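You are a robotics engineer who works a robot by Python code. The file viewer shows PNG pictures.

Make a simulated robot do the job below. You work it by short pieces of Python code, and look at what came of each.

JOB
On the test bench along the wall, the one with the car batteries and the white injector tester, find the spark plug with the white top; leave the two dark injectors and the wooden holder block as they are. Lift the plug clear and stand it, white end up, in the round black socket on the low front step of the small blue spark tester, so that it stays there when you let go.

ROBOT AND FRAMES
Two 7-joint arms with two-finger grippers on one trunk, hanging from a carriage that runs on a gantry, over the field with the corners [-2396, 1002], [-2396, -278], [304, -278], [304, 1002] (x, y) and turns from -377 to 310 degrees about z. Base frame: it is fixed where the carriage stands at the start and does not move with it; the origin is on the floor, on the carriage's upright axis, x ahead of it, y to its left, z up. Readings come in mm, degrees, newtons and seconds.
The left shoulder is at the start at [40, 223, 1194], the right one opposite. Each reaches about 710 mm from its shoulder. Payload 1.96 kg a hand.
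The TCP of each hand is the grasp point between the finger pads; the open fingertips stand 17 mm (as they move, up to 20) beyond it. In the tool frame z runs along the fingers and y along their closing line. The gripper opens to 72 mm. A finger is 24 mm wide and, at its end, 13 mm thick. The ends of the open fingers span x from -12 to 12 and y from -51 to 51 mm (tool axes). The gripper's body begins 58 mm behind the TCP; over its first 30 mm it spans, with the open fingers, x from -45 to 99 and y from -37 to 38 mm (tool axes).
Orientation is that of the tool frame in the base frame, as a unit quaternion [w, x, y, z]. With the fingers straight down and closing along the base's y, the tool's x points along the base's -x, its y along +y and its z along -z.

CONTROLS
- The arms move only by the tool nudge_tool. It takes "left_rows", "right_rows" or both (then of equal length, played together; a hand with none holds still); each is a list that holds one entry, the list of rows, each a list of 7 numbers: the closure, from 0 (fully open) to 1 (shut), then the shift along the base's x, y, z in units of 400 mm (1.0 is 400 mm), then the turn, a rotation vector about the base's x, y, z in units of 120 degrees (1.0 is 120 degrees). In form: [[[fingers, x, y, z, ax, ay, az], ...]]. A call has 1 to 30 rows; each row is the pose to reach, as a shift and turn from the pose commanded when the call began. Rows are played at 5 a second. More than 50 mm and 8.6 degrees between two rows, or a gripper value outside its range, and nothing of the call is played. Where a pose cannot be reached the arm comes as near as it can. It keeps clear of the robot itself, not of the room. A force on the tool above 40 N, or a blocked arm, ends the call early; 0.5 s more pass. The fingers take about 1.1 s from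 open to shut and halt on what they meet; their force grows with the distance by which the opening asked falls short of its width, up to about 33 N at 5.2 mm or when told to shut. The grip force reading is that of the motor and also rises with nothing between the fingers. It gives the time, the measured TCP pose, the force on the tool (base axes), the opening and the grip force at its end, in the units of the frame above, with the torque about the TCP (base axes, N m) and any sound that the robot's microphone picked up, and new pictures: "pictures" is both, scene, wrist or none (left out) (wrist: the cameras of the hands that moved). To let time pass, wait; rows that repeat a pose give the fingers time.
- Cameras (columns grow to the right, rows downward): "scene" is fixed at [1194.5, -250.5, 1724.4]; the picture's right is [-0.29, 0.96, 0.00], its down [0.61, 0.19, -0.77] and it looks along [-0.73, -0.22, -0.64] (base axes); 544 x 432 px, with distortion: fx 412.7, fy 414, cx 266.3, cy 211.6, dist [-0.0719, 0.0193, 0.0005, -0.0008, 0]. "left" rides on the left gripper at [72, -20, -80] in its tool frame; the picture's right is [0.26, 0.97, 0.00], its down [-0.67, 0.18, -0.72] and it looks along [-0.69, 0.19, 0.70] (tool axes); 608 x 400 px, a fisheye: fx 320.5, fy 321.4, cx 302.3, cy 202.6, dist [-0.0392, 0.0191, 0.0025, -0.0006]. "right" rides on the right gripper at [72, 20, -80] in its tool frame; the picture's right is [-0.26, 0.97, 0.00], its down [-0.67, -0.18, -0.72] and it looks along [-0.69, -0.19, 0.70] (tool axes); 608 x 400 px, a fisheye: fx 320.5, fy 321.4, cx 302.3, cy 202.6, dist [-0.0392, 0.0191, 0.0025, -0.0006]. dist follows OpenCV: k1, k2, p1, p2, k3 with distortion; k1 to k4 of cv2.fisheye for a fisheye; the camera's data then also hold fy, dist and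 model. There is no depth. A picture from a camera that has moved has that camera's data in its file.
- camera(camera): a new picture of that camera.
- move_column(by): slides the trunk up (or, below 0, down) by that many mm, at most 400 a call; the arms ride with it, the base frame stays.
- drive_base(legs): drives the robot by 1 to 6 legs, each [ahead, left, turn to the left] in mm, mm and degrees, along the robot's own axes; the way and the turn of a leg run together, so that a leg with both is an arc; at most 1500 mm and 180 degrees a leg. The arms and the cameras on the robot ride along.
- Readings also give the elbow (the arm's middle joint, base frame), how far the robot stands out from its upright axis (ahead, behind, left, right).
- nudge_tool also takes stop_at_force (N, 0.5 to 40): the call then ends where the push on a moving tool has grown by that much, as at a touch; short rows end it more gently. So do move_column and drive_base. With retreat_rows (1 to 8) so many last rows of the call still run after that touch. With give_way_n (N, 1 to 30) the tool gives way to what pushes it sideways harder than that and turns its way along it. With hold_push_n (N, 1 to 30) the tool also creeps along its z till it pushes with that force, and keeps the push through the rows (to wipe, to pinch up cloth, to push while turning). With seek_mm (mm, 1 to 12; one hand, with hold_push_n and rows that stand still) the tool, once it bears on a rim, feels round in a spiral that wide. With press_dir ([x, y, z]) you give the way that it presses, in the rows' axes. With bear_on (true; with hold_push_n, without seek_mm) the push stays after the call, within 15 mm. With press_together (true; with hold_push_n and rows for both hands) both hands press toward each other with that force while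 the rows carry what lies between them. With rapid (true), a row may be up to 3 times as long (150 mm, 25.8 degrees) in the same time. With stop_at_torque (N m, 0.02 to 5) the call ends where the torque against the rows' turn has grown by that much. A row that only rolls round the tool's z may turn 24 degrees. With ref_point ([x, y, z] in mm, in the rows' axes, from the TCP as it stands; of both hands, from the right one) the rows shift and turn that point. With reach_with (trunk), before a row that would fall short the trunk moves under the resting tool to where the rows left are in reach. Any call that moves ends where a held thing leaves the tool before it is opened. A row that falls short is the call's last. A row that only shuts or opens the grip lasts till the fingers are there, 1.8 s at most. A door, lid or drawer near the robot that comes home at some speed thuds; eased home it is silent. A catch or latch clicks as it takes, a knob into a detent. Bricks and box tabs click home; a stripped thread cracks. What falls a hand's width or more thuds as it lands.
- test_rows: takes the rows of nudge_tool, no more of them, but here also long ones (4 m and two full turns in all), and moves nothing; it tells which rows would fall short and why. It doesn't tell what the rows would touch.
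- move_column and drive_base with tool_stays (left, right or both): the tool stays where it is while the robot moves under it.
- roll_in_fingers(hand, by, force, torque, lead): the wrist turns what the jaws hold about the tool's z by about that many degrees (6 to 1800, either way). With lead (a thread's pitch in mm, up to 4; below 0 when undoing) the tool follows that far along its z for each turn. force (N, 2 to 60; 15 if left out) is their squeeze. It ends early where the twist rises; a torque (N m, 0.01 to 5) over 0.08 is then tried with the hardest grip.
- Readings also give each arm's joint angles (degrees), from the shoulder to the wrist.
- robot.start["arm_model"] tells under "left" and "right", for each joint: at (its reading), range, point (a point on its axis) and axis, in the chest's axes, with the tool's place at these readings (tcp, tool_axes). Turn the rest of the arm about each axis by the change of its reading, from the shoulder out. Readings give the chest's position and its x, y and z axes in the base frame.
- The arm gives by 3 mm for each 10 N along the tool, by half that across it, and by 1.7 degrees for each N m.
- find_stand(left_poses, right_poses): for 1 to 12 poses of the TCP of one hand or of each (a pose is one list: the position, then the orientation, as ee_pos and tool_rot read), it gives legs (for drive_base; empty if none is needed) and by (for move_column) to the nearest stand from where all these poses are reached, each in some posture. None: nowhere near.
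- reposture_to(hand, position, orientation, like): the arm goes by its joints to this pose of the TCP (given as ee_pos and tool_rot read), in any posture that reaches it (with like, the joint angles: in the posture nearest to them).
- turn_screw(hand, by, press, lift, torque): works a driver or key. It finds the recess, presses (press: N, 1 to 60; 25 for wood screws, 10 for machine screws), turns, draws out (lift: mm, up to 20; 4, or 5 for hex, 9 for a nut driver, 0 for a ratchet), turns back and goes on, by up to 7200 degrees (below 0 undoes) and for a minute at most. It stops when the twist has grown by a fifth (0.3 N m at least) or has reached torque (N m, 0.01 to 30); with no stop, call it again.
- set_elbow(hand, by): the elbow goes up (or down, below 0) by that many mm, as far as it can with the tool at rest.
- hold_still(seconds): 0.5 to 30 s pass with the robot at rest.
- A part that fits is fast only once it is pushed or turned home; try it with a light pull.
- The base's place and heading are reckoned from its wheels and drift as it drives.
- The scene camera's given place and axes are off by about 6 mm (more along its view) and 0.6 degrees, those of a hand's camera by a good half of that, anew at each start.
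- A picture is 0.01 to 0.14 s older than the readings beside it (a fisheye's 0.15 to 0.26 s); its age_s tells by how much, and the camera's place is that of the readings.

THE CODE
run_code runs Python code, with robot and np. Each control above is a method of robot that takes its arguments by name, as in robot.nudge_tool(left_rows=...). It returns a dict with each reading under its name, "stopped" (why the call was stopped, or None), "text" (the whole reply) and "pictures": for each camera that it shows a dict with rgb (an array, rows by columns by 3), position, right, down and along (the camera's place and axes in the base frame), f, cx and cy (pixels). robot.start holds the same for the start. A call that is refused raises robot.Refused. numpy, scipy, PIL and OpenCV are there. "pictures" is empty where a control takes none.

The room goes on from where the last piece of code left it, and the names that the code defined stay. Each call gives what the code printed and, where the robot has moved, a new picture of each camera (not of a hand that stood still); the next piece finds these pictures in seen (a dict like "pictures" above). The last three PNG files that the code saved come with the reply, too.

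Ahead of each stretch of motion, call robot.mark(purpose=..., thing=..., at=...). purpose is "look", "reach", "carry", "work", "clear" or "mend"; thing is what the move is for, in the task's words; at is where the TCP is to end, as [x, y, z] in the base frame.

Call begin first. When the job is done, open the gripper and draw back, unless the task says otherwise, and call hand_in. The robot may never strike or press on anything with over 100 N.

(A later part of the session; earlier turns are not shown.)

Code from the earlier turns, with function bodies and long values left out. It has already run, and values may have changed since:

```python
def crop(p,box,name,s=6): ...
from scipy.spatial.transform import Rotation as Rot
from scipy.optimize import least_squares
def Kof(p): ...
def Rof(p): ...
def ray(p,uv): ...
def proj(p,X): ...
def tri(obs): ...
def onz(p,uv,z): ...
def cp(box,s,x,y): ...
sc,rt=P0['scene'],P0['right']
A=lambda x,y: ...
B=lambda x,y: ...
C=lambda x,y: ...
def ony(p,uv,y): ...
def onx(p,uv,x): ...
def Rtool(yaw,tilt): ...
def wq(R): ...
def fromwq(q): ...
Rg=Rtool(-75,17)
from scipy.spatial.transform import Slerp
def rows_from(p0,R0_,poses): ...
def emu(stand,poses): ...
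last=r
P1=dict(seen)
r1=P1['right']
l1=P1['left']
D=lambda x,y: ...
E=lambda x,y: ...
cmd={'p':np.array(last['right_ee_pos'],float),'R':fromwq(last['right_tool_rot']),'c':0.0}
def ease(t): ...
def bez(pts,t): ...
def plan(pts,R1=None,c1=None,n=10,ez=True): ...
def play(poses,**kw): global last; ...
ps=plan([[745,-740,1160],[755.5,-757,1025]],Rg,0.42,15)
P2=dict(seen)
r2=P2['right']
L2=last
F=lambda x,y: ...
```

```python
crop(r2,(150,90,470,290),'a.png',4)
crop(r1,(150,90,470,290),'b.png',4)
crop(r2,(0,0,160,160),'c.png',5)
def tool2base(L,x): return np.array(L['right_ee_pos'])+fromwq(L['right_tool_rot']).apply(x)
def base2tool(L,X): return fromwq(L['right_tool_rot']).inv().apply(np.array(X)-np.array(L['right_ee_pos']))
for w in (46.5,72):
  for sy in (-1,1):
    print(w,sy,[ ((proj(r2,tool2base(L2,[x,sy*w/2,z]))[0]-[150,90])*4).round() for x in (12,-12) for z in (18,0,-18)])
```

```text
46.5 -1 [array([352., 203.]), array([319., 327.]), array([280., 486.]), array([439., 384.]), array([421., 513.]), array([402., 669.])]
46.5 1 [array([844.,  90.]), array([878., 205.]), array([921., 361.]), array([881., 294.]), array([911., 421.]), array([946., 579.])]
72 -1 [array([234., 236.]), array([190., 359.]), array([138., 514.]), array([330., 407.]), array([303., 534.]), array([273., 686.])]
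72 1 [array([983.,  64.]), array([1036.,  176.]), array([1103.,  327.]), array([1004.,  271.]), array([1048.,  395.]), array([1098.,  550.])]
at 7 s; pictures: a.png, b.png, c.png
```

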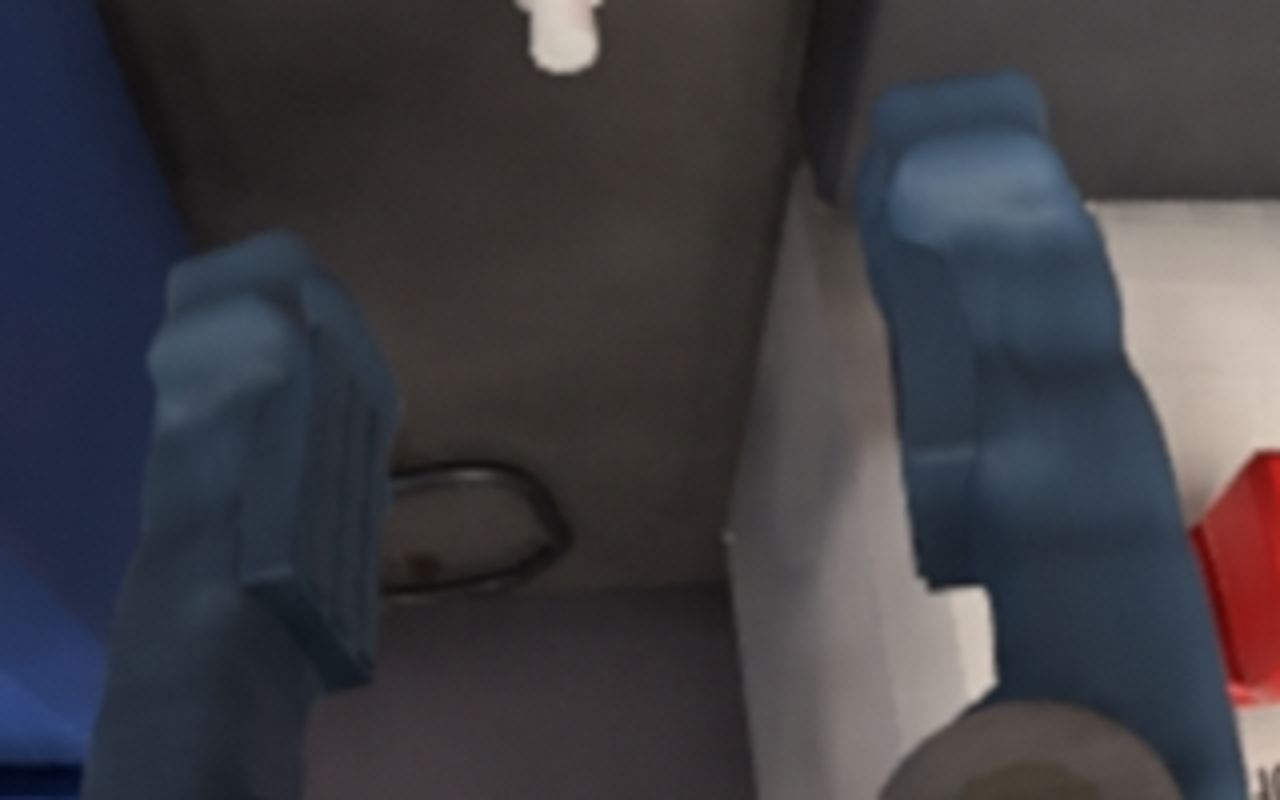

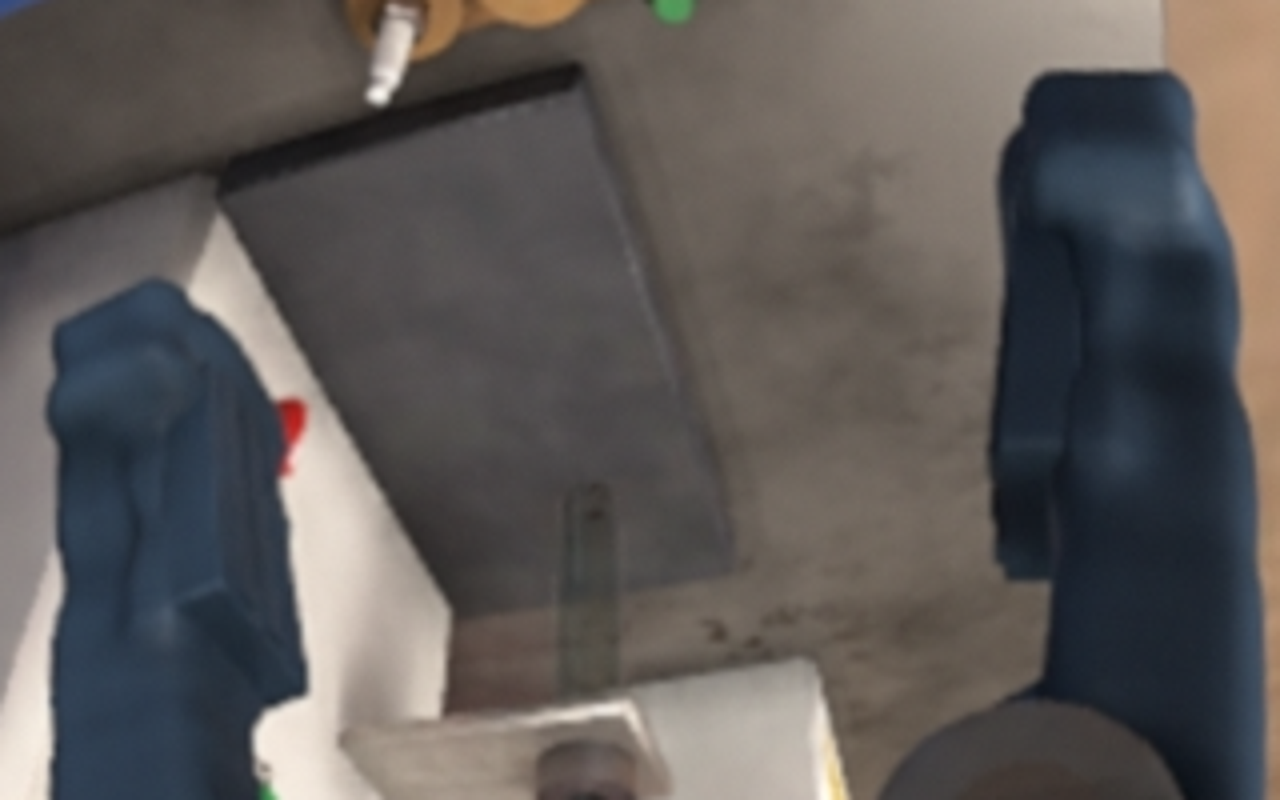

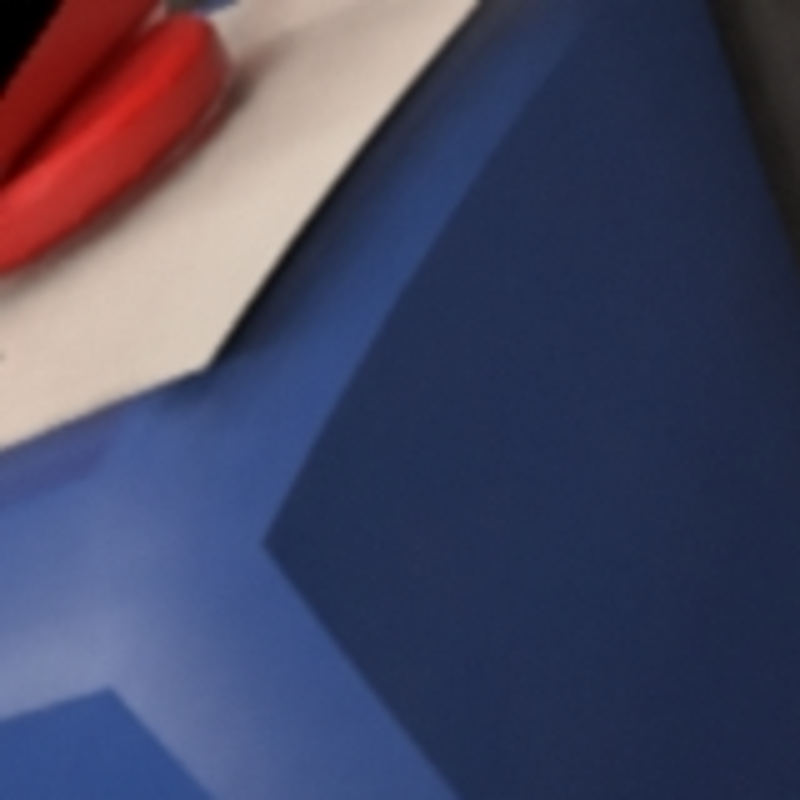

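```python
G=lambda x,y:cp((150,90),4,x,y)
def adj(p,v):
    q=dict(p); R=Rof(p); q['position']=np.array(p['position'])+R@v[:3]
    R2=R@Rot.from_rotvec(np.radians(v[3:])).as_matrix(); q['right'],q['down'],q['along']=R2.T; return q
# observations: name -> list of (camera kind, picture, uv, sigma px)
OBS={
 'top':[('s',sc,C(178,150),.6),('r',r1,D(135,552),.6),('r',r2,F(488,812),1)],
 'ring1':[('s',sc,C(247,315),.5),('r',r1,D(183,398),.5),('l',l1,E(165,247),.6),('r',r2,F(435,178),2)],
 'ring2':[('s',sc,C(415,360),.4),('r',r1,D(406,336),.4),('l',l1,E(301,252),.5)],
 'g1':[('s',sc,C(550,278),.5),('r',r1,D(652,392),.5),('l',l1,E(320,385),.5),('r0',rt,B(677,568),.7)],
 'g2':[('s',sc,C(733,328),.5),('r',r1,D(917,334),.5),('l',l1,E(493,403),.5),('r0',rt,B(763,553),.7)],
 'sock':[('s',sc,A(582,272),.5),('r0',rt,B(226,455),.7)],
 'hc1':[('s',sc,C(912,452),.7),('r',r1,D(963,68),.7),('l',l1,E(755,146),.7),('r0',rt,B(803,410),.8)],
 'lab_bot':[('s',sc,C(563,122),.6),('r',r1,D(210,118),.6),('l',l1,E(8,72),.7)],
 'lab_top':[('s',sc,A(600,520),.6),('r',r2,cp((0,0),5,207,367),1)],
 'lever':[('s',sc,cp((0,0),3,296,433),.7),('r0',rt,cp((0,200),3,180,420),1)],
}
PADS=[(r2,L2,46.5,G(293,571),G(905,456)),(r2,L2,46.5,G(372,678),G(928,588)),(r1,None,72.2,G(220,585),G(995,446)),(r1,None,72.2,G(304,692),G(1005,577))]
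def BA(verbose=True):
    names=list(OBS); X0=np.array([tri([(o[1],o[2]) for o in OBS[n]])[0] for n in names])
    def unpack(v): return v[:6],v[6:12],v[12:18],v[18:20],v[20:29],v[29:].reshape(-1,3)
    def res(v):
        s,rr,ll,dr,pd,X=unpack(v); out=[s/np.array([4,4,6,.4,.4,.4]),rr/np.array([2.5,2.5,3,.3,.3,.3]),ll/np.array([2.5,2.5,3,.3,.3,.3]),dr/3,[pd[8]/1.0]]
        for n,x in zip(names,X):
            for k,p,uv,sg in OBS[n]:
                q=adj(p,{'s':s,'r':rr,'r0':rr,'l':ll}[k])
                xx=x+(np.r_[dr,0] if k=='r0' else 0)
                out.append((proj(q,xx)[0]-uv)/sg)
        q=adj(r2,rr)
        for i,(p,L,w,a,b) in enumerate(PADS):
            x=pd[i%2]; z=pd[2+i//2]
            for sy,uv in((-1,a),(1,b)):
                out.append((proj(q,tool2base(L2,[x,sy*(w+pd[8])/2,z]))[0]-uv)/1.0)
        out.append([(pd[0]+pd[1])/1.0]); out.append(pd[4:8])
        return np.concatenate(out)
    v0=np.r_[np.zeros(20),[8,-8,-18,-18,0,0,0,0,0],X0.ravel()]
    so=least_squares(res,v0,loss='soft_l1',f_scale=2); s,rr,ll,dr,pd,X=unpack(so.x)
    cov=np.linalg.inv(so.jac.T@so.jac); sd=np.sqrt(np.diag(cov))[29:].reshape(-1,3)
    if verbose:
        print('cost',so.cost,len(so.fun),len(v0)); print('s',s.round(2),'\nr',rr.round(2),'\nl',ll.round(2),'\ndr',dr.round(1),pd.round(1))
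        for n,x,d in zip(names,X,sd): print(n,x.round(1),d.round(1),[np.round(proj(adj(p,{'s':s,'r':rr,'r0':rr,'l':ll}[k]),x+(np.r_[dr,0] if k=='r0' else 0))[0]-uv,1).tolist() for k,p,uv,sg in OBS[n]])
    return s,rr,dict(zip(names,X))
sv,rv,PT=BA()
```

```text
cost 222.31408426469028 104 59
s [ 6.33  0.48 -9.47  0.01  0.15 -0.77] 
r [  0.81  -2.5  -10.38  -0.13   0.41   0.08] 
l [ 4.08 -3.36  5.81 -0.17  0.53  0.51] 
dr [2.5 0.1] [  6.9  -9.7 -19.7 -19.7   0.    0.   -0.    0.    0.2]
top [ 756.1 -753.4  981.1] [0.8 2.  3.5] [[-0.3, 0.2], [0.2, 0.0], [-0.3, 0.1]]
ring1 [ 755.7 -752.5  912. ] [1.1 2.1 4.3] [[-0.4, 0.2], [0.3, -0.3], [-0.2, 0.2], [-0.7, 1.2]]
ring2 [ 754.5 -701.1  914. ] [1.1 1.9 4. ] [[0.0, 0.1], [-0.0, -0.2], [-0.1, 0.3]]
g1 [ 754.4 -649.4  971.3] [1.2 1.7 3.5] [[0.1, 0.2], [0.1, 0.0], [-0.2, 0.1], [-0.3, -0.3]]
g2 [ 753.5 -598.2  972.6] [1.2 1.7 3.5] [[0.7, 0.0], [-0.3, 0.4], [0.1, -0.2], [-0.0, 0.4]]
sock [ 552.6 -779.6 1035. ] [1.9 2.7 3.5] [[0.0, 0.0], [-0.0, 0.0]]
hc1 [ 728.1 -572.1  897.8] [1.5 1.9 4.2] [[0.7, -0.5], [-0.4, 0.5], [0.0, 0.3], [0.2, -0.8]]
lab_bot [ 673.  -707.6  989.4] [1.6 1.9 4.5] [[-7.2, -20.9], [0.4, 0.4], [1.4, -0.9]]
lab_top [ 687.7 -690.8 1020.5] [ 9.1  6.1 10.1] [[0.9, 1.0], [0.0, 0.4]]
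lever [ 556.5 -824.4 1262.3] [2.5 3.4 2.9] [[-0.1, -0.2], [0.2, -0.2]]
at 7 s; pictures: none, as the robot has not moved
```

```python
del OBS['lab_bot']
OBS['lab_top']=[('s',sc,A(600,520),.6),('r',r2,cp((0,0),5,207,367),1),('r',r1,D(210,118),.6),('l',l1,E(8,72),.7)]
sv,rv,PT=BA()
PADS_=PADS; PADS=[]
def BA_nopad():
    global PADS
    PADS=[]
    try: return BA()
    except Exception as e: print(e)
    finally: PADS=PADS_
for (p,L,w,a,b) in PADS_:
    out=[]
    for uv in (a,b):
        o,d=ray(r2,uv); o=base2tool(L2,o); d=fromwq(L2['right_tool_rot']).inv().apply(d); out.append((o,d))
    f=lambda v:np.r_[np.cross(np.array([v[0],v[2]-v[3],v[1]])-out[0][0],out[0][1]),np.cross(np.array([v[0],v[2]+v[3],v[1]])-out[1][0],out[1][1]),v[2]]
    print(w,least_squares(f,[0,0,0,20]).x.round(1), out[0][0].round(1))
PADS=PADS_
```

```text
cost 135.9171170498367 102 56
s [ 4.54  1.06 -3.74 -0.19  0.3  -0.36] 
r [ 1.11 -5.42 -6.1  -0.41  0.52  0.11] 
l [ 4.63 -2.13  3.01 -0.06  0.78  0.24] 
dr [1.2 2.2] [  6.3 -10.3 -15.6 -15.7  -0.   -0.    0.    0.   -0. ]
top [ 756.7 -751.2  982.4] [0.7 1.9 3.5] [[-0.4, 0.4], [0.3, 0.1], [-0.5, 0.1]]
ring1 [ 756.3 -750.4  915.1] [1.  2.  4.1] [[-0.5, -0.0], [0.1, -0.1], [0.0, 0.2], [-1.2, -0.5]]
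ring2 [ 755.2 -699.7  916.3] [1.1 1.8 4. ] [[-0.1, -0.1], [-0.1, -0.2], [0.2, 0.3]]
g1 [ 755.  -648.6  972.7] [1.1 1.6 3.5] [[-0.1, -0.0], [0.1, 0.1], [0.1, -0.2], [-0.4, 0.1]]
g2 [ 754.4 -598.1  973.3] [1.2 1.6 3.6] [[0.4, -0.1], [-0.2, 0.4], [0.2, -0.4], [-0.1, 0.6]]
sock [ 553.6 -776.2 1035. ] [1.7 2.3 3.6] [[-0.0, -0.0], [0.1, -0.0]]
hc1 [ 729.4 -572.3  898.3] [1.5 1.9 4.2] [[0.5, -0.5], [-0.4, 0.2], [0.1, 0.6], [0.1, -0.9]]
lab_top [ 671.4 -703.6  999.1] [1.1 1.4 3.2] [[0.8, 0.4], [0.5, 0.7], [0.8, -0.2], [-0.5, -0.4]]
lever [ 555.8 -820.2 1260. ] [2.3 2.9 3. ] [[-0.0, -0.1], [0.1, -0.1]]
46.5 [ 12.  -26.2   0.   20.7] [ 70.7  17.9 -80.3]
46.5 [ -2.5 -25.5   0.   21.1] [ 70.7  17.9 -80.3]
72.2 [ 12.2 -26.8   0.   26.4] [ 70.7  17.9 -80.3]
72.2 [ -1.9 -26.3   0.   26.6] [ 70.7  17.9 -80.3]
at 7 s; pictures: none, as the robot has not moved
```

```python
def BA(verbose=True):
    names=list(OBS); X0=np.array([tri([(o[1],o[2]) for o in OBS[n]])[0] for n in names])
    def unpack(v): return v[:6],v[6:12],v[12:18],v[18:20],v[20:26],v[26:].reshape(-1,3)
    def res(v):
        s,rr,ll,dr,pd,X=unpack(v); out=[s/np.array([4,4,6,.4,.4,.4]),rr/np.array([2,2,2.5,.3,.3,.3]),ll/np.array([2,2,2.5,.3,.3,.3]),dr/3]
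        for n,x in zip(names,X):
            for k,p,uv,sg in OBS[n]:
                q=adj(p,{'s':s,'r':rr,'r0':rr,'l':ll}[k])
                xx=x+(np.r_[dr,0] if k=='r0' else 0)
                out.append((proj(q,xx)[0]-uv)/sg)
        q=adj(r2,rr)
        for i,(p,L,w,a,b) in enumerate(PADS):
            x=pd[i%2]; z=pd[2+i//2]; h=pd[4+i//2]
            for sy,uv in((-1,a),(1,b)):
                out.append((proj(q,tool2base(L2,[x,sy*h,z]))[0]-uv)/1.0)
        out.append([(pd[0]+pd[1])/1.0])
        return np.concatenate(out)
    v0=np.r_[np.zeros(20),[8,-8,-22,-22,22,28],X0.ravel()]
    so=least_squares(res,v0,loss='soft_l1',f_scale=2); s,rr,ll,dr,pd,X=unpack(so.x)
    cov=np.linalg.inv(so.jac.T@so.jac); sd=np.sqrt(np.diag(cov))[26:].reshape(-1,3)
    if verbose:
        print('cost',so.cost,len(so.fun),len(v0)); print('s',s.round(2),'\nr',rr.round(2),'\nl',ll.round(2),'\ndr',dr.round(1),pd.round(1))
        print('cam in tool',base2tool(L2,adj(r2,rr)['position']).round(1))
        for n,x,d in zip(names,X,sd): print(n,x.round(1),d.round(1),[np.round(proj(adj(p,{'s':s,'r':rr,'r0':rr,'l':ll}[k]),x+(np.r_[dr,0] if k=='r0' else 0))[0]-uv,1).tolist() for k,p,uv,sg in OBS[n]])
    return s,rr,dict(zip(names,X))
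sv,rv,PT=BA()
```

```text
cost 11.073012737694924 97 53
s [ 1.34  1.42  2.24 -0.19  0.21  0.06] 
r [ 1.56 -0.23 -1.52 -0.01 -0.11  0.14] 
l [ 1.26 -0.59  2.25 -0.04  0.53  0.13] 
dr [-3.9  3.1] [  7.4  -7.5 -22.  -22.5  22.8  29. ]
cam in tool [ 71.5  19.8 -81.2]
top [ 755.8 -754.1  987.2] [0.4 1.5 2.5] [[-0.1, 0.0], [0.2, -0.4], [0.2, 0.2]]
ring1 [ 756.  -754.   920.1] [0.8 1.6 3.1] [[-0.3, -0.2], [0.1, -0.1], [0.1, -0.1], [0.7, -0.3]]
ring2 [ 755.5 -703.9  920.8] [0.9 1.4 2.9] [[-0.1, -0.1], [-0.0, -0.1], [0.2, 0.2]]
g1 [ 755.8 -653.1  976.4] [1.  1.3 2.5] [[-0.2, 0.1], [0.1, -0.1], [0.1, -0.2], [-0.3, 0.6]]
g2 [ 755.5 -603.1  976.6] [1.  1.3 2.5] [[0.2, 0.1], [-0.1, 0.1], [0.1, -0.4], [-0.0, 1.1]]
sock [ 556.  -777.5 1039.2] [1.7 2.1 2.7] [[0.0, 0.0], [-0.1, 0.0]]
hc1 [ 730.7 -577.7  901.5] [1.3 1.5 3.2] [[0.4, -0.3], [-0.4, -0.0], [-0.1, 0.7], [0.3, -0.7]]
lab_top [ 672.8 -707.3 1003.6] [1.  1.  2.1] [[0.4, 0.4], [0.2, 0.1], [0.1, -0.2], [-0.5, 0.2]]
lever [ 558.6 -818.8 1262.7] [2.1 2.7 2.2] [[0.1, 0.2], [-0.3, 0.3]]
at 7 s; pictures: none, as the robot has not moved
```

```python
q2=adj(r2,rv)
for nm,uv in [('hex top',F(447,305)),('white bottom',F(447,330)),('shoulder',F(462,530)),('ceramic top',F(478,695))]:
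    print(nm,ony(q2,uv,-754))
def sync():
    cmd['p']=np.array(last['right_ee_pos'],float); cmd['R']=fromwq(last['right_tool_rot'])
sync(); print(cmd['R'].as_matrix().round(3), Rg.as_matrix().round(3))
Rg=cmd['R']
tgt=np.array([755.9,-754,955.5])-6*Rg.apply([0,0,1]); print(tgt)
robot.mark(purpose="reach",thing="spark plug with the white top",at=tgt.round(1).tolist())
r=play(plan([tgt+[0,0,35],tgt],None,0.55,7))
```

```text
hex top [ 755.7 -754.   938.1]
white bottom [ 755.6 -754.   941.2]
shoulder [ 755.6 -754.   963.1]
ceramic top [ 755.7 -754.   978. ]
[[-0.244  0.967  0.076]
 [ 0.925  0.255 -0.281]
 [-0.291  0.002 -0.957]] [[-0.248  0.966  0.076]
 [ 0.924  0.259 -0.282]
 [-0.292  0.    -0.956]]
[ 755.4448285  -752.31649355  961.24096028]
stopped: None
clock: 8.6
right_ee_pos: [753.3, -754.4, 961.5]
right_tool_rot: [0.116, 0.603, 0.784, -0.09]
right_force: [0.1, 0.8, -1.1]
right_wrist_torque: [0.0, 0.01, 0.03]
right_width: 31.9
right_gripper_force: 0.0
right_joint angles: [120.2, 20.3, -18.1, 72.0, 8.4, -35.0, 44.0]
right_elbow: [558.3, -585.6, 1292.6]
right joints allow a turn about the tool's z of: [180.0, -290.0]
robot x, y, heading: [297.6, -261.3, 0.1]
chest position: [297.7, -263.3, 1194.6]
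at 9 s; pictures: scene, right
```

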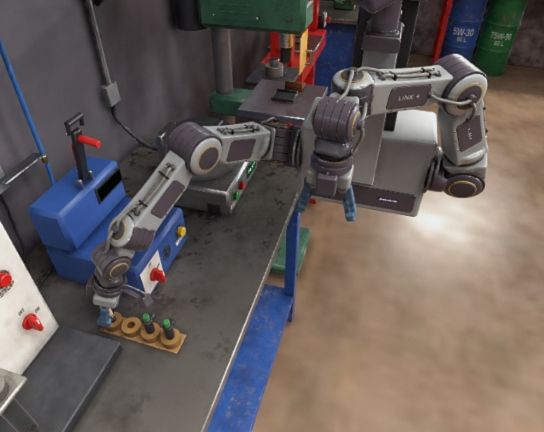

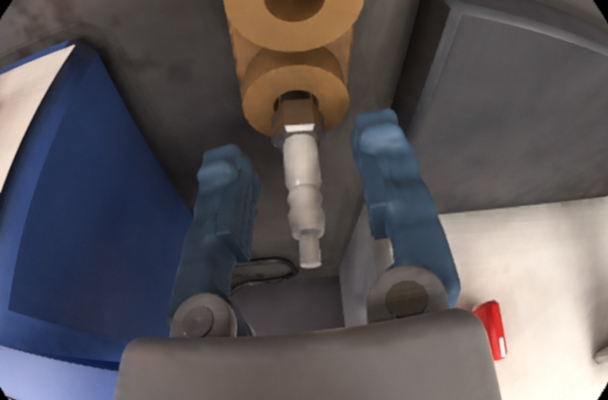

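```python
P3=dict(seen); r3=P3['right']; L3=last
crop(r3,(190,60,430,290),'a.png',4)
q3=adj(r3,rv)
H=lambda x,y:cp((190,60),4,x,y)
for z in (920.1,938,963,978,987.2): print(z,((proj(q3,[755.9,-754,z])[0]-[190,60])*4).round())
print('cam in tool',base2tool(L3,r3['position']))
for z in (-10,0,10,18): print('tool',z,((proj(q3,tool2base(L3,[0,0,z]))[0]-[190,60])*4).round())
```

```text
920.1 [419. 181.]
938 [430. 309.]
963 [450. 533.]
978 [464. 694.]
987.2 [473. 802.]
cam in tool [ 72.61667168  21.32414232 -79.96799327]
tool -10 [417. 607.]
tool 0 [419. 522.]
tool 10 [421. 448.]
tool 18 [422. 395.]
at 9 s; pictures: a.png
```

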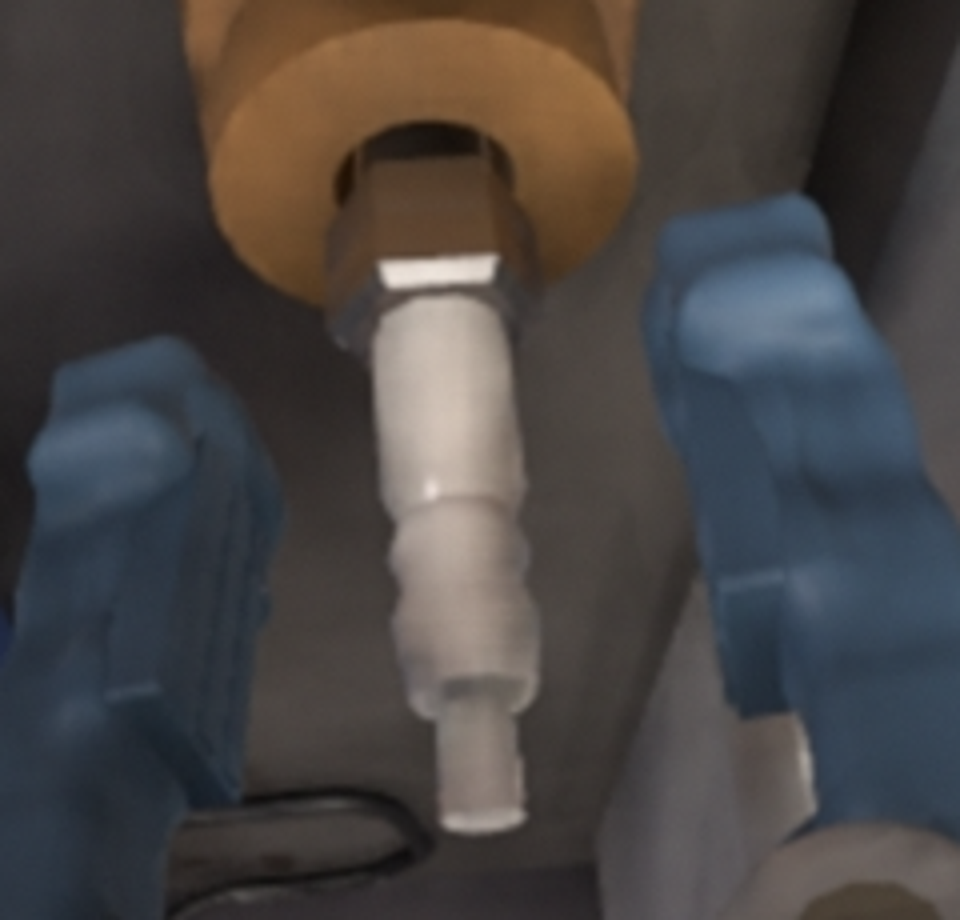

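```python
print(r3['position']-r2['position'])
def tray(uv):
    o,d=ray(q2,uv); return base2tool(L2,o),fromwq(L2['right_tool_rot']).inv().apply(d)
def tproj(x): return proj(q2,tool2base(L2,x))[0]
def t_onx(uv,x):
    o,d=tray(uv); return (o+d*(x-o[0])/d[0]).round(1)
print('near',t_onx(H(160,688),7.4),t_onx(H(722,585),7.4)); print('far',t_onx(H(240,797),-7.5),t_onx(H(735,715),-7.5))
print(tri([(q2,F(488,812)),(q3,H(483,820))]),tri([(q2,F(435,178)),(q3,H(424,180))]))
for uv,x in [(H(443,335),-3),(H(455,520),3),(H(483,820),10)]: print(t_onx(uv,x))
```

```text
[ -1.4   5.7 -64.1]
near [  7.4 -20.3 -22.4] [  7.4  21.  -22.3]
far [ -7.5 -20.1 -22.3] [ -7.5  20.4 -22.1]
(array([ 756. , -752. ,  989.3]), [0.3, 0.3]) (array([ 756. , -754.7,  919.1]), [0.4, 0.4])
[-3.  -1.7 29.2]
[ 3.   1.2 -6. ]
[ 10.    4.7 -39.7]
at 9 s; pictures: none, as the robot has not moved
```

```python
def w2t(q,X): return base2tool(L2,q2['position']+Rof(q2)@Rof(q).T@(np.array(X,float)-q['position']))
def t2w(q,x): return q['position']+Rof(q)@Rof(q2).T@(tool2base(L2,x)-q2['position'])
for z in (920,945,955,965,988): print(z,w2t(q3,[756,-753.5,z]).round(1))
print('tcp by camera',t2w(q3,[0,0,0]))
cmd['p']=t2w(q3,[0,0,0])
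off=w2t(q3,[756,-753.5,950]); d=cmd['R'].apply([0,float(np.clip(off[1],-1.5,1.5)),0])
robot.mark(purpose="reach",thing="spark plug with the white top",at=(cmd['p']+d).round(1).tolist())
ps=[(c,cmd['p']+d,cmd['R']) for c in (0.68,0.78,0.9,1.0,1.0)]
r=play(ps)
```

```text
920 [10.4 -0.4 39.4]
945 [ 3.1 -0.5 15.5]
955 [ 0.2 -0.5  5.9]
965 [-2.7 -0.5 -3.6]
988 [ -9.4  -0.5 -25.6]
tcp by camera [ 756.05902526 -751.89353384  960.73556732]
stopped: None
clock: 10.9
right_ee_pos: [753.3, -754.4, 961.5]
right_tool_rot: [0.116, 0.603, 0.784, -0.09]
right_force: [-1.1, -0.3, 0.2]
right_mean force: [0.16, -0.28, -0.01]
right_wrist_torque: [-0.03, 0.02, -0.02]
right_width: 12.0
right_gripper_force: 33.0
right_joint angles: [120.2, 20.3, -18.1, 72.1, 8.4, -35.0, 44.0]
right_elbow: [558.3, -585.6, 1292.6]
right joints allow a turn about the tool's z of: [180.0, -290.0]
robot x, y, heading: [297.6, -261.3, 0.1]
chest position: [297.8, -263.3, 1194.6]
at 11 s; pictures: scene, right
```

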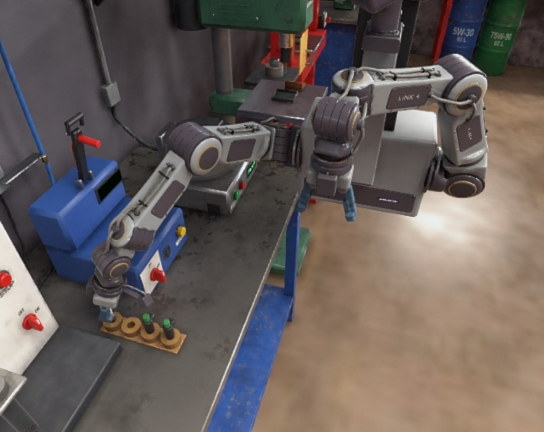

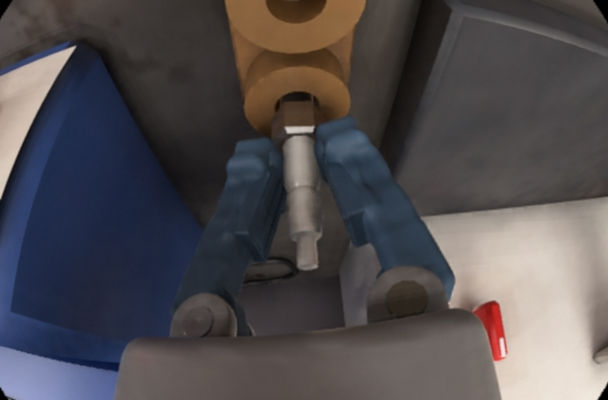

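```python
P4=dict(seen); r4=P4['right']; q4=adj(r4,rv)
crop(r4,(190,60,430,290),'b.png',4)
print(t2w(q4,[0,0,0]))
p=cmd['p'].copy(); end=np.array([690,-757,1125.])
robot.mark(purpose="carry",thing="spark plug with the white top",at=end.tolist())
ps=[(1.0,p+[0,0,dz],cmd['R']) for dz in (2,7,15,26,41)]
a=p+[0,0,41]
for t in (0.1,0.22,0.36,0.52,0.68,0.83,0.94,1.0):
    ps.append((1.0,bez([a,a+[0,0,65],[745,-754,1125],end],t),cmd['R']))
r=play(ps)
P5=None
```

```text
[ 756.06985026 -751.90486206  960.84574825]
stopped: None
clock: 14.0
right_ee_pos: [686.1, -757.2, 1125.2]
right_tool_rot: [0.116, 0.603, 0.784, -0.09]
right_force: [0.2, 0.9, -1.0]
right_wrist_torque: [0.02, 0.03, -0.04]
right_width: 12.0
right_gripper_force: 33.5
right_joint angles: [152.0, 13.0, -30.3, 90.3, 11.3, -46.3, 34.1]
right_elbow: [476.0, -557.0, 1405.0]
right joints allow a turn about the tool's z of: [170.0, -250.0]
robot x, y, heading: [297.6, -261.3, 0.1]
chest position: [297.8, -263.3, 1194.6]
at 14 s; pictures: scene, right, b.png
```

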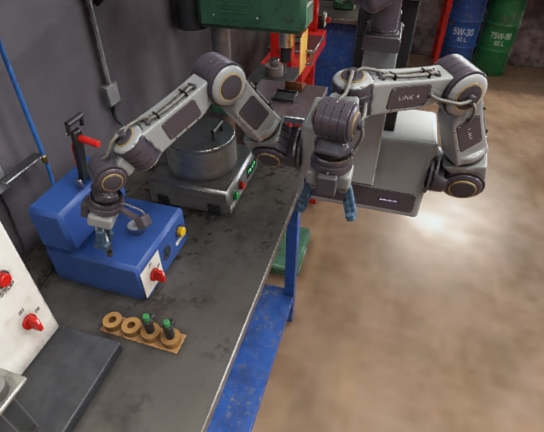

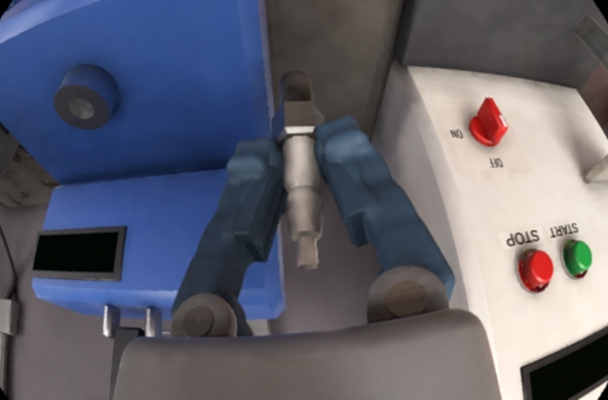

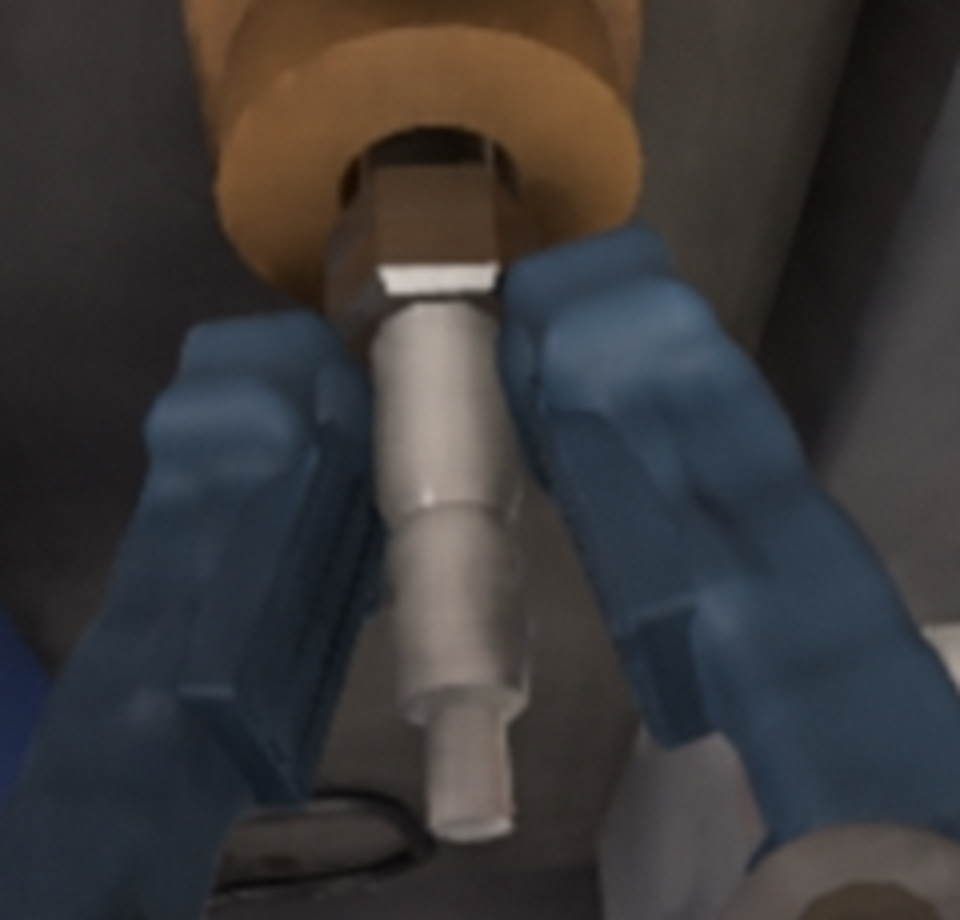

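```python
P5=dict(seen); r5=P5['right']; q5=adj(r5,rv); L5=last
print(t2w(q5,[0,0,0]))
crop(r5,(40,50,140,150),'a.png',9)
crop(r5,(190,60,430,290),'b.png',4)
crop(P5['scene'],(60,110,200,280),'c.png',6)
```

```text
[ 689.9734535  -756.98242327 1124.19178587]
at 14 s; pictures: a.png, b.png, c.png
```

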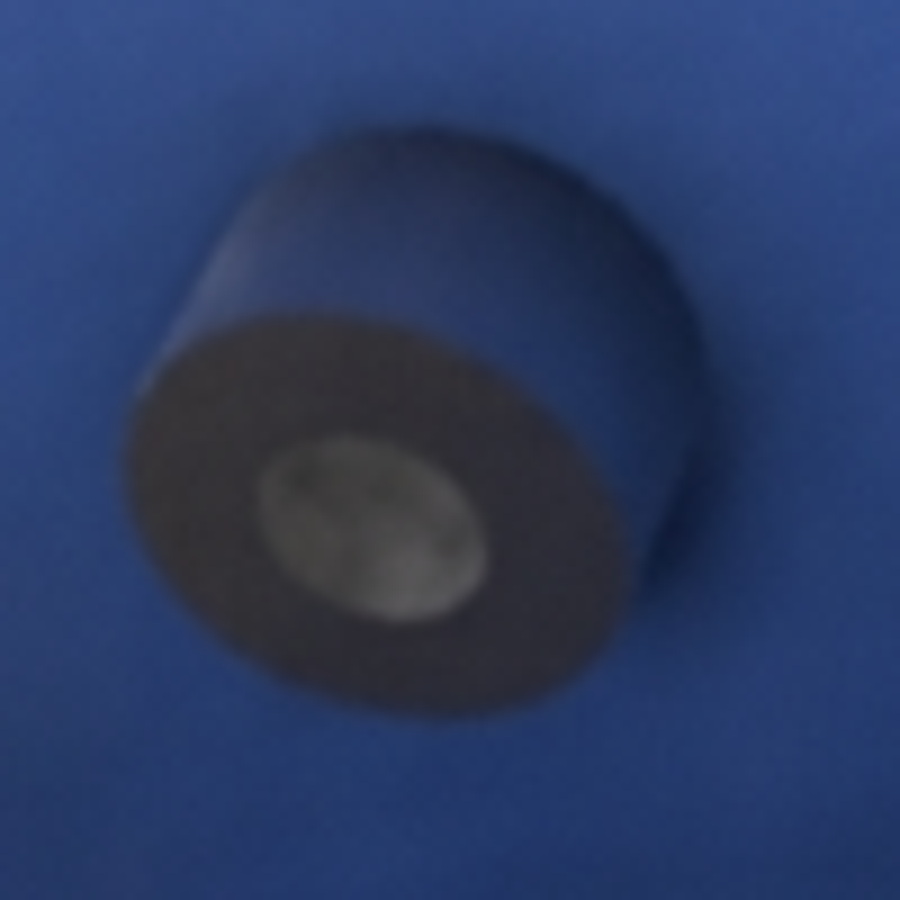

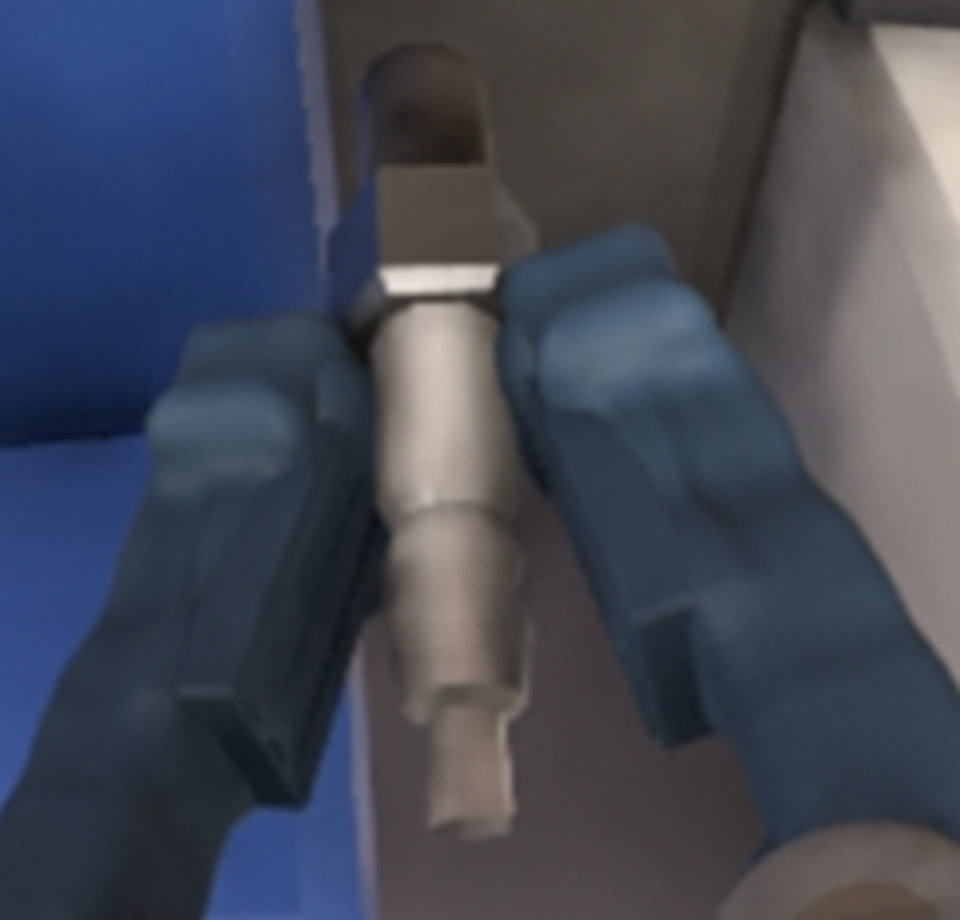

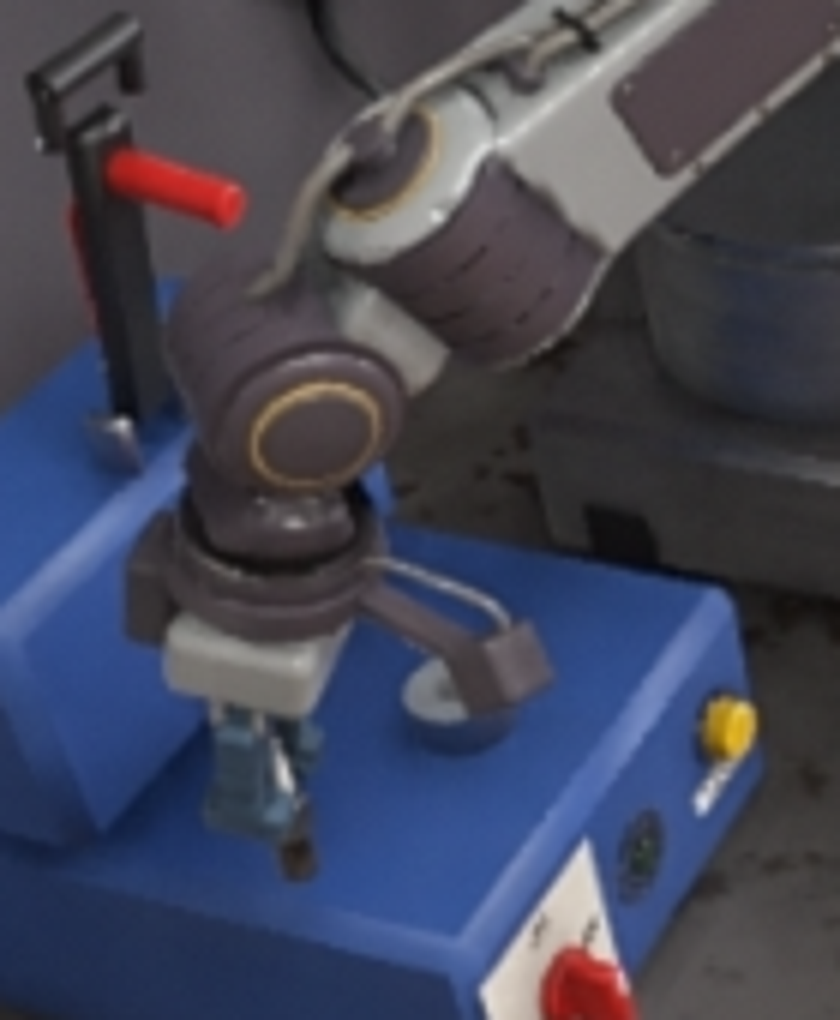

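```python
J=lambda x,y:cp((40,50),9,x,y)
OBS['top'].append(('r',r3,H(483,820),1.2)); OBS['ring1'].append(('r',r3,H(424,180),1.5))
OBS['sock'].append(('r',r5,J(372,528),.5))
sv,rv,PT=BA()
q2=adj(r2,rv);q3=adj(r3,rv);q4=adj(r4,rv);q5=adj(r5,rv); qs=adj(sc,sv)
def circ(q,uvs,z):
    pts=np.array([ray(q,uv)[0]+ray(q,uv)[1]*(z-q['position'][2])/ray(q,uv)[1][2] for uv in uvs])[:,:2]
    s=least_squares(lambda v:np.linalg.norm(pts-v[:2],axis=1)-v[2],[*pts.mean(0),8]); return s.x.round(1),np.abs(s.fun).max().round(2)
hole5=[J(*a) for a in [(257,495),(290,447),(345,433),(420,455),(470,500),(489,555),(460,607),(405,624),(330,600),(275,550)]]
out5=[J(*a) for a in [(123,460),(170,360),(300,312),(440,338),(560,430),(634,570),(580,675),(450,720),(290,680),(175,590)]]
zs=PT['sock'][2]
print(circ(q5,hole5,zs),circ(q5,out5,zs))
print('plug end near edge',ony(q4,H(425,44),PT['ring1'][1]+7),'tcp',t2w(q4,[0,0,0]))
print('thread width',ony(q4,H(362,110),PT['ring1'][1]),ony(q4,H(488,105),PT['ring1'][1]))
print('hex bottom',ony(q4,H(433,166),PT['ring1'][1]+8),'top',ony(q4,H(471,828),PT['ring1'][1]))
print('plug end',tri([(q5,H(424,88)),(qs,cp((60,110),6,298,866))]), t2w(q5,[0,0,0]))
print('ring hole',ony(q3,H(335,185),PT['ring1'][1]),ony(q3,H(515,178),PT['ring1'][1]))
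```

```text
cost 14.371086704686302 103 53
s [ 1.51  1.75  0.39 -0.12  0.25  0.08] 
r [ 1.4  -0.5  -1.7  -0.13 -0.01  0.21] 
l [ 1.05 -0.41  2.48 -0.1   0.52  0.11] 
dr [-4.  4.] [  7.4  -7.5 -22.  -22.4  22.8  29. ]
cam in tool [ 71.8  19.7 -81.1]
top [ 756.1 -752.7  988.8] [0.4 1.2 1.8] [[0.1, 0.1], [0.5, -0.2], [0.8, 0.7], [-0.8, -0.3]]
ring1 [ 756.3 -753.   921.2] [0.5 1.5 2.3] [[-0.3, -0.1], [0.1, -0.2], [0.2, -0.1], [0.9, -1.0], [-0.1, 0.7]]
ring2 [ 755.7 -703.   922.2] [0.8 1.4 2.5] [[-0.1, -0.1], [-0.0, -0.1], [0.2, 0.3]]
g1 [ 755.9 -652.5  977.6] [0.9 1.2 2.2] [[-0.2, 0.1], [0.1, -0.1], [0.1, -0.2], [-0.1, 0.6]]
g2 [ 755.6 -602.5  977.8] [0.9 1.2 2.3] [[0.1, 0.1], [-0.1, 0.1], [0.1, -0.4], [0.2, 1.1]]
sock [ 554.9 -776.9 1041.8] [1.3 1.3 2.3] [[0.1, -0.6], [-0.7, 0.4], [0.1, -0.2]]
hc1 [ 730.9 -577.1  903. ] [1.2 1.5 2.9] [[0.3, -0.3], [-0.4, -0.1], [-0.1, 0.7], [0.5, -0.7]]
lab_top [ 673.4 -706.9 1003.9] [0.7 1.  2. ] [[0.3, 0.8], [-0.0, 0.1], [-0.0, -0.2], [-0.4, 0.1]]
lever [ 558.  -818.7 1263.2] [2.  2.3 2.1] [[0.1, 0.4], [-0.5, 0.4]]
(array([ 554.7, -777.3,    9.7]), np.float64(0.33)) (array([ 554.6, -777.2,   21.1]), np.float64(0.56))
plug end near edge [ 757.5 -746.   906.3] tcp [ 756.0698151  -751.90485966  960.84574029]
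thread width [ 750.3 -753.   908.9] [ 764.2 -753.   909.3]
hex bottom [ 757.  -745.   927.1] top [ 755.4 -753.   989.6]
plug end (array([ 691.1, -756.9, 1072.4]), [1.3, 1.3]) [ 689.97341834 -756.98242094 1124.19177786]
ring hole [ 747.  -753.   920.6] [ 765.9 -753.   921.1]
at 14 s; pictures: none, as the robot has not moved
```

```python
end=np.array([553.5,-776.2,1108.])
ps=plan([[570,-775,1125],end],None,1.0,9)
print(robot.test_rows(right_rows=[rows_from(cmd['p'],cmd['R'],ps)])['text'])
robot.mark(purpose="carry",thing="spark plug with the white top",at=end.tolist())
r=play(ps)
```

```text
every row is in reach
stopped: None
clock: 16.1
right_ee_pos: [551.7, -776.7, 1107.6]
right_tool_rot: [0.117, 0.602, 0.784, -0.091]
right_force: [0.4, 0.2, -0.8]
right_wrist_torque: [0.0, 0.02, -0.04]
right_width: 12.0
right_gripper_force: 33.3
right_joint angles: [161.6, 5.0, -56.1, 117.5, -7.4, -31.7, 26.4]
right_elbow: [435.9, -534.4, 1435.4]
right joints allow a turn about the tool's z of: [150.0, -210.0]
robot x, y, heading: [297.6, -261.3, 0.1]
chest position: [297.8, -263.2, 1194.7]
at 16 s; pictures: scene, right
```

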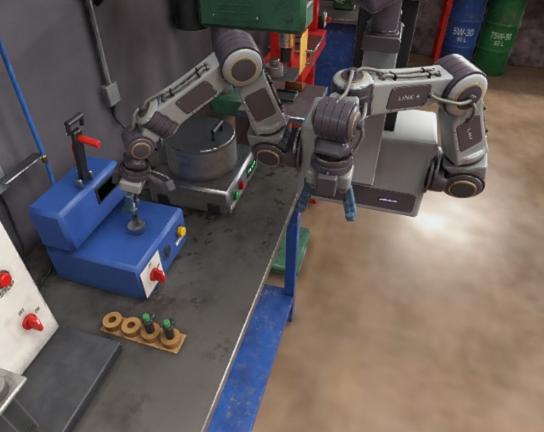

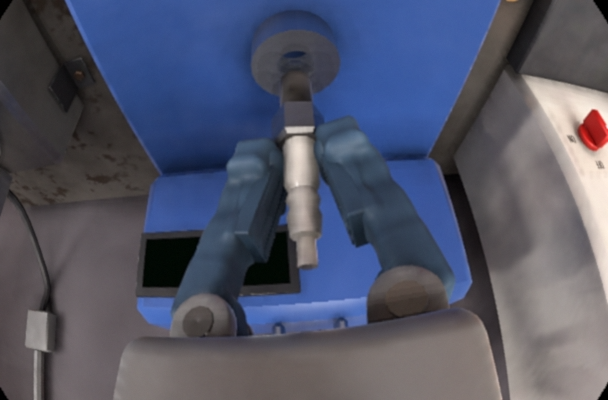

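```python
P6=dict(seen); r6=P6['right']; q6=adj(r6,rv); L6=last
print(t2w(q6,[0,0,0]))
crop(r6,(235,0,355,140),'a.png',7)
crop(P6['scene'],(105,180,165,250),'b.png',14)
Kc=lambda x,y:cp((235,0),7,x,y)
print((proj(q6,[554.7,-777.2,1041.8])[0]-[235,0])*7)
print((proj(qs,[554.7,-777.2,1041.8])[0]-[105,180])*14, (proj(qs,[554.7,-777.2,1053])[0]-[105,180])*14)
```

```text
[ 553.95794658 -776.27642838 1107.06095212]
[404.61975686 475.6580473 ]
[434.18420174 606.77757472] [421.48671412 559.33492059]
at 16 s; pictures: a.png, b.png
```

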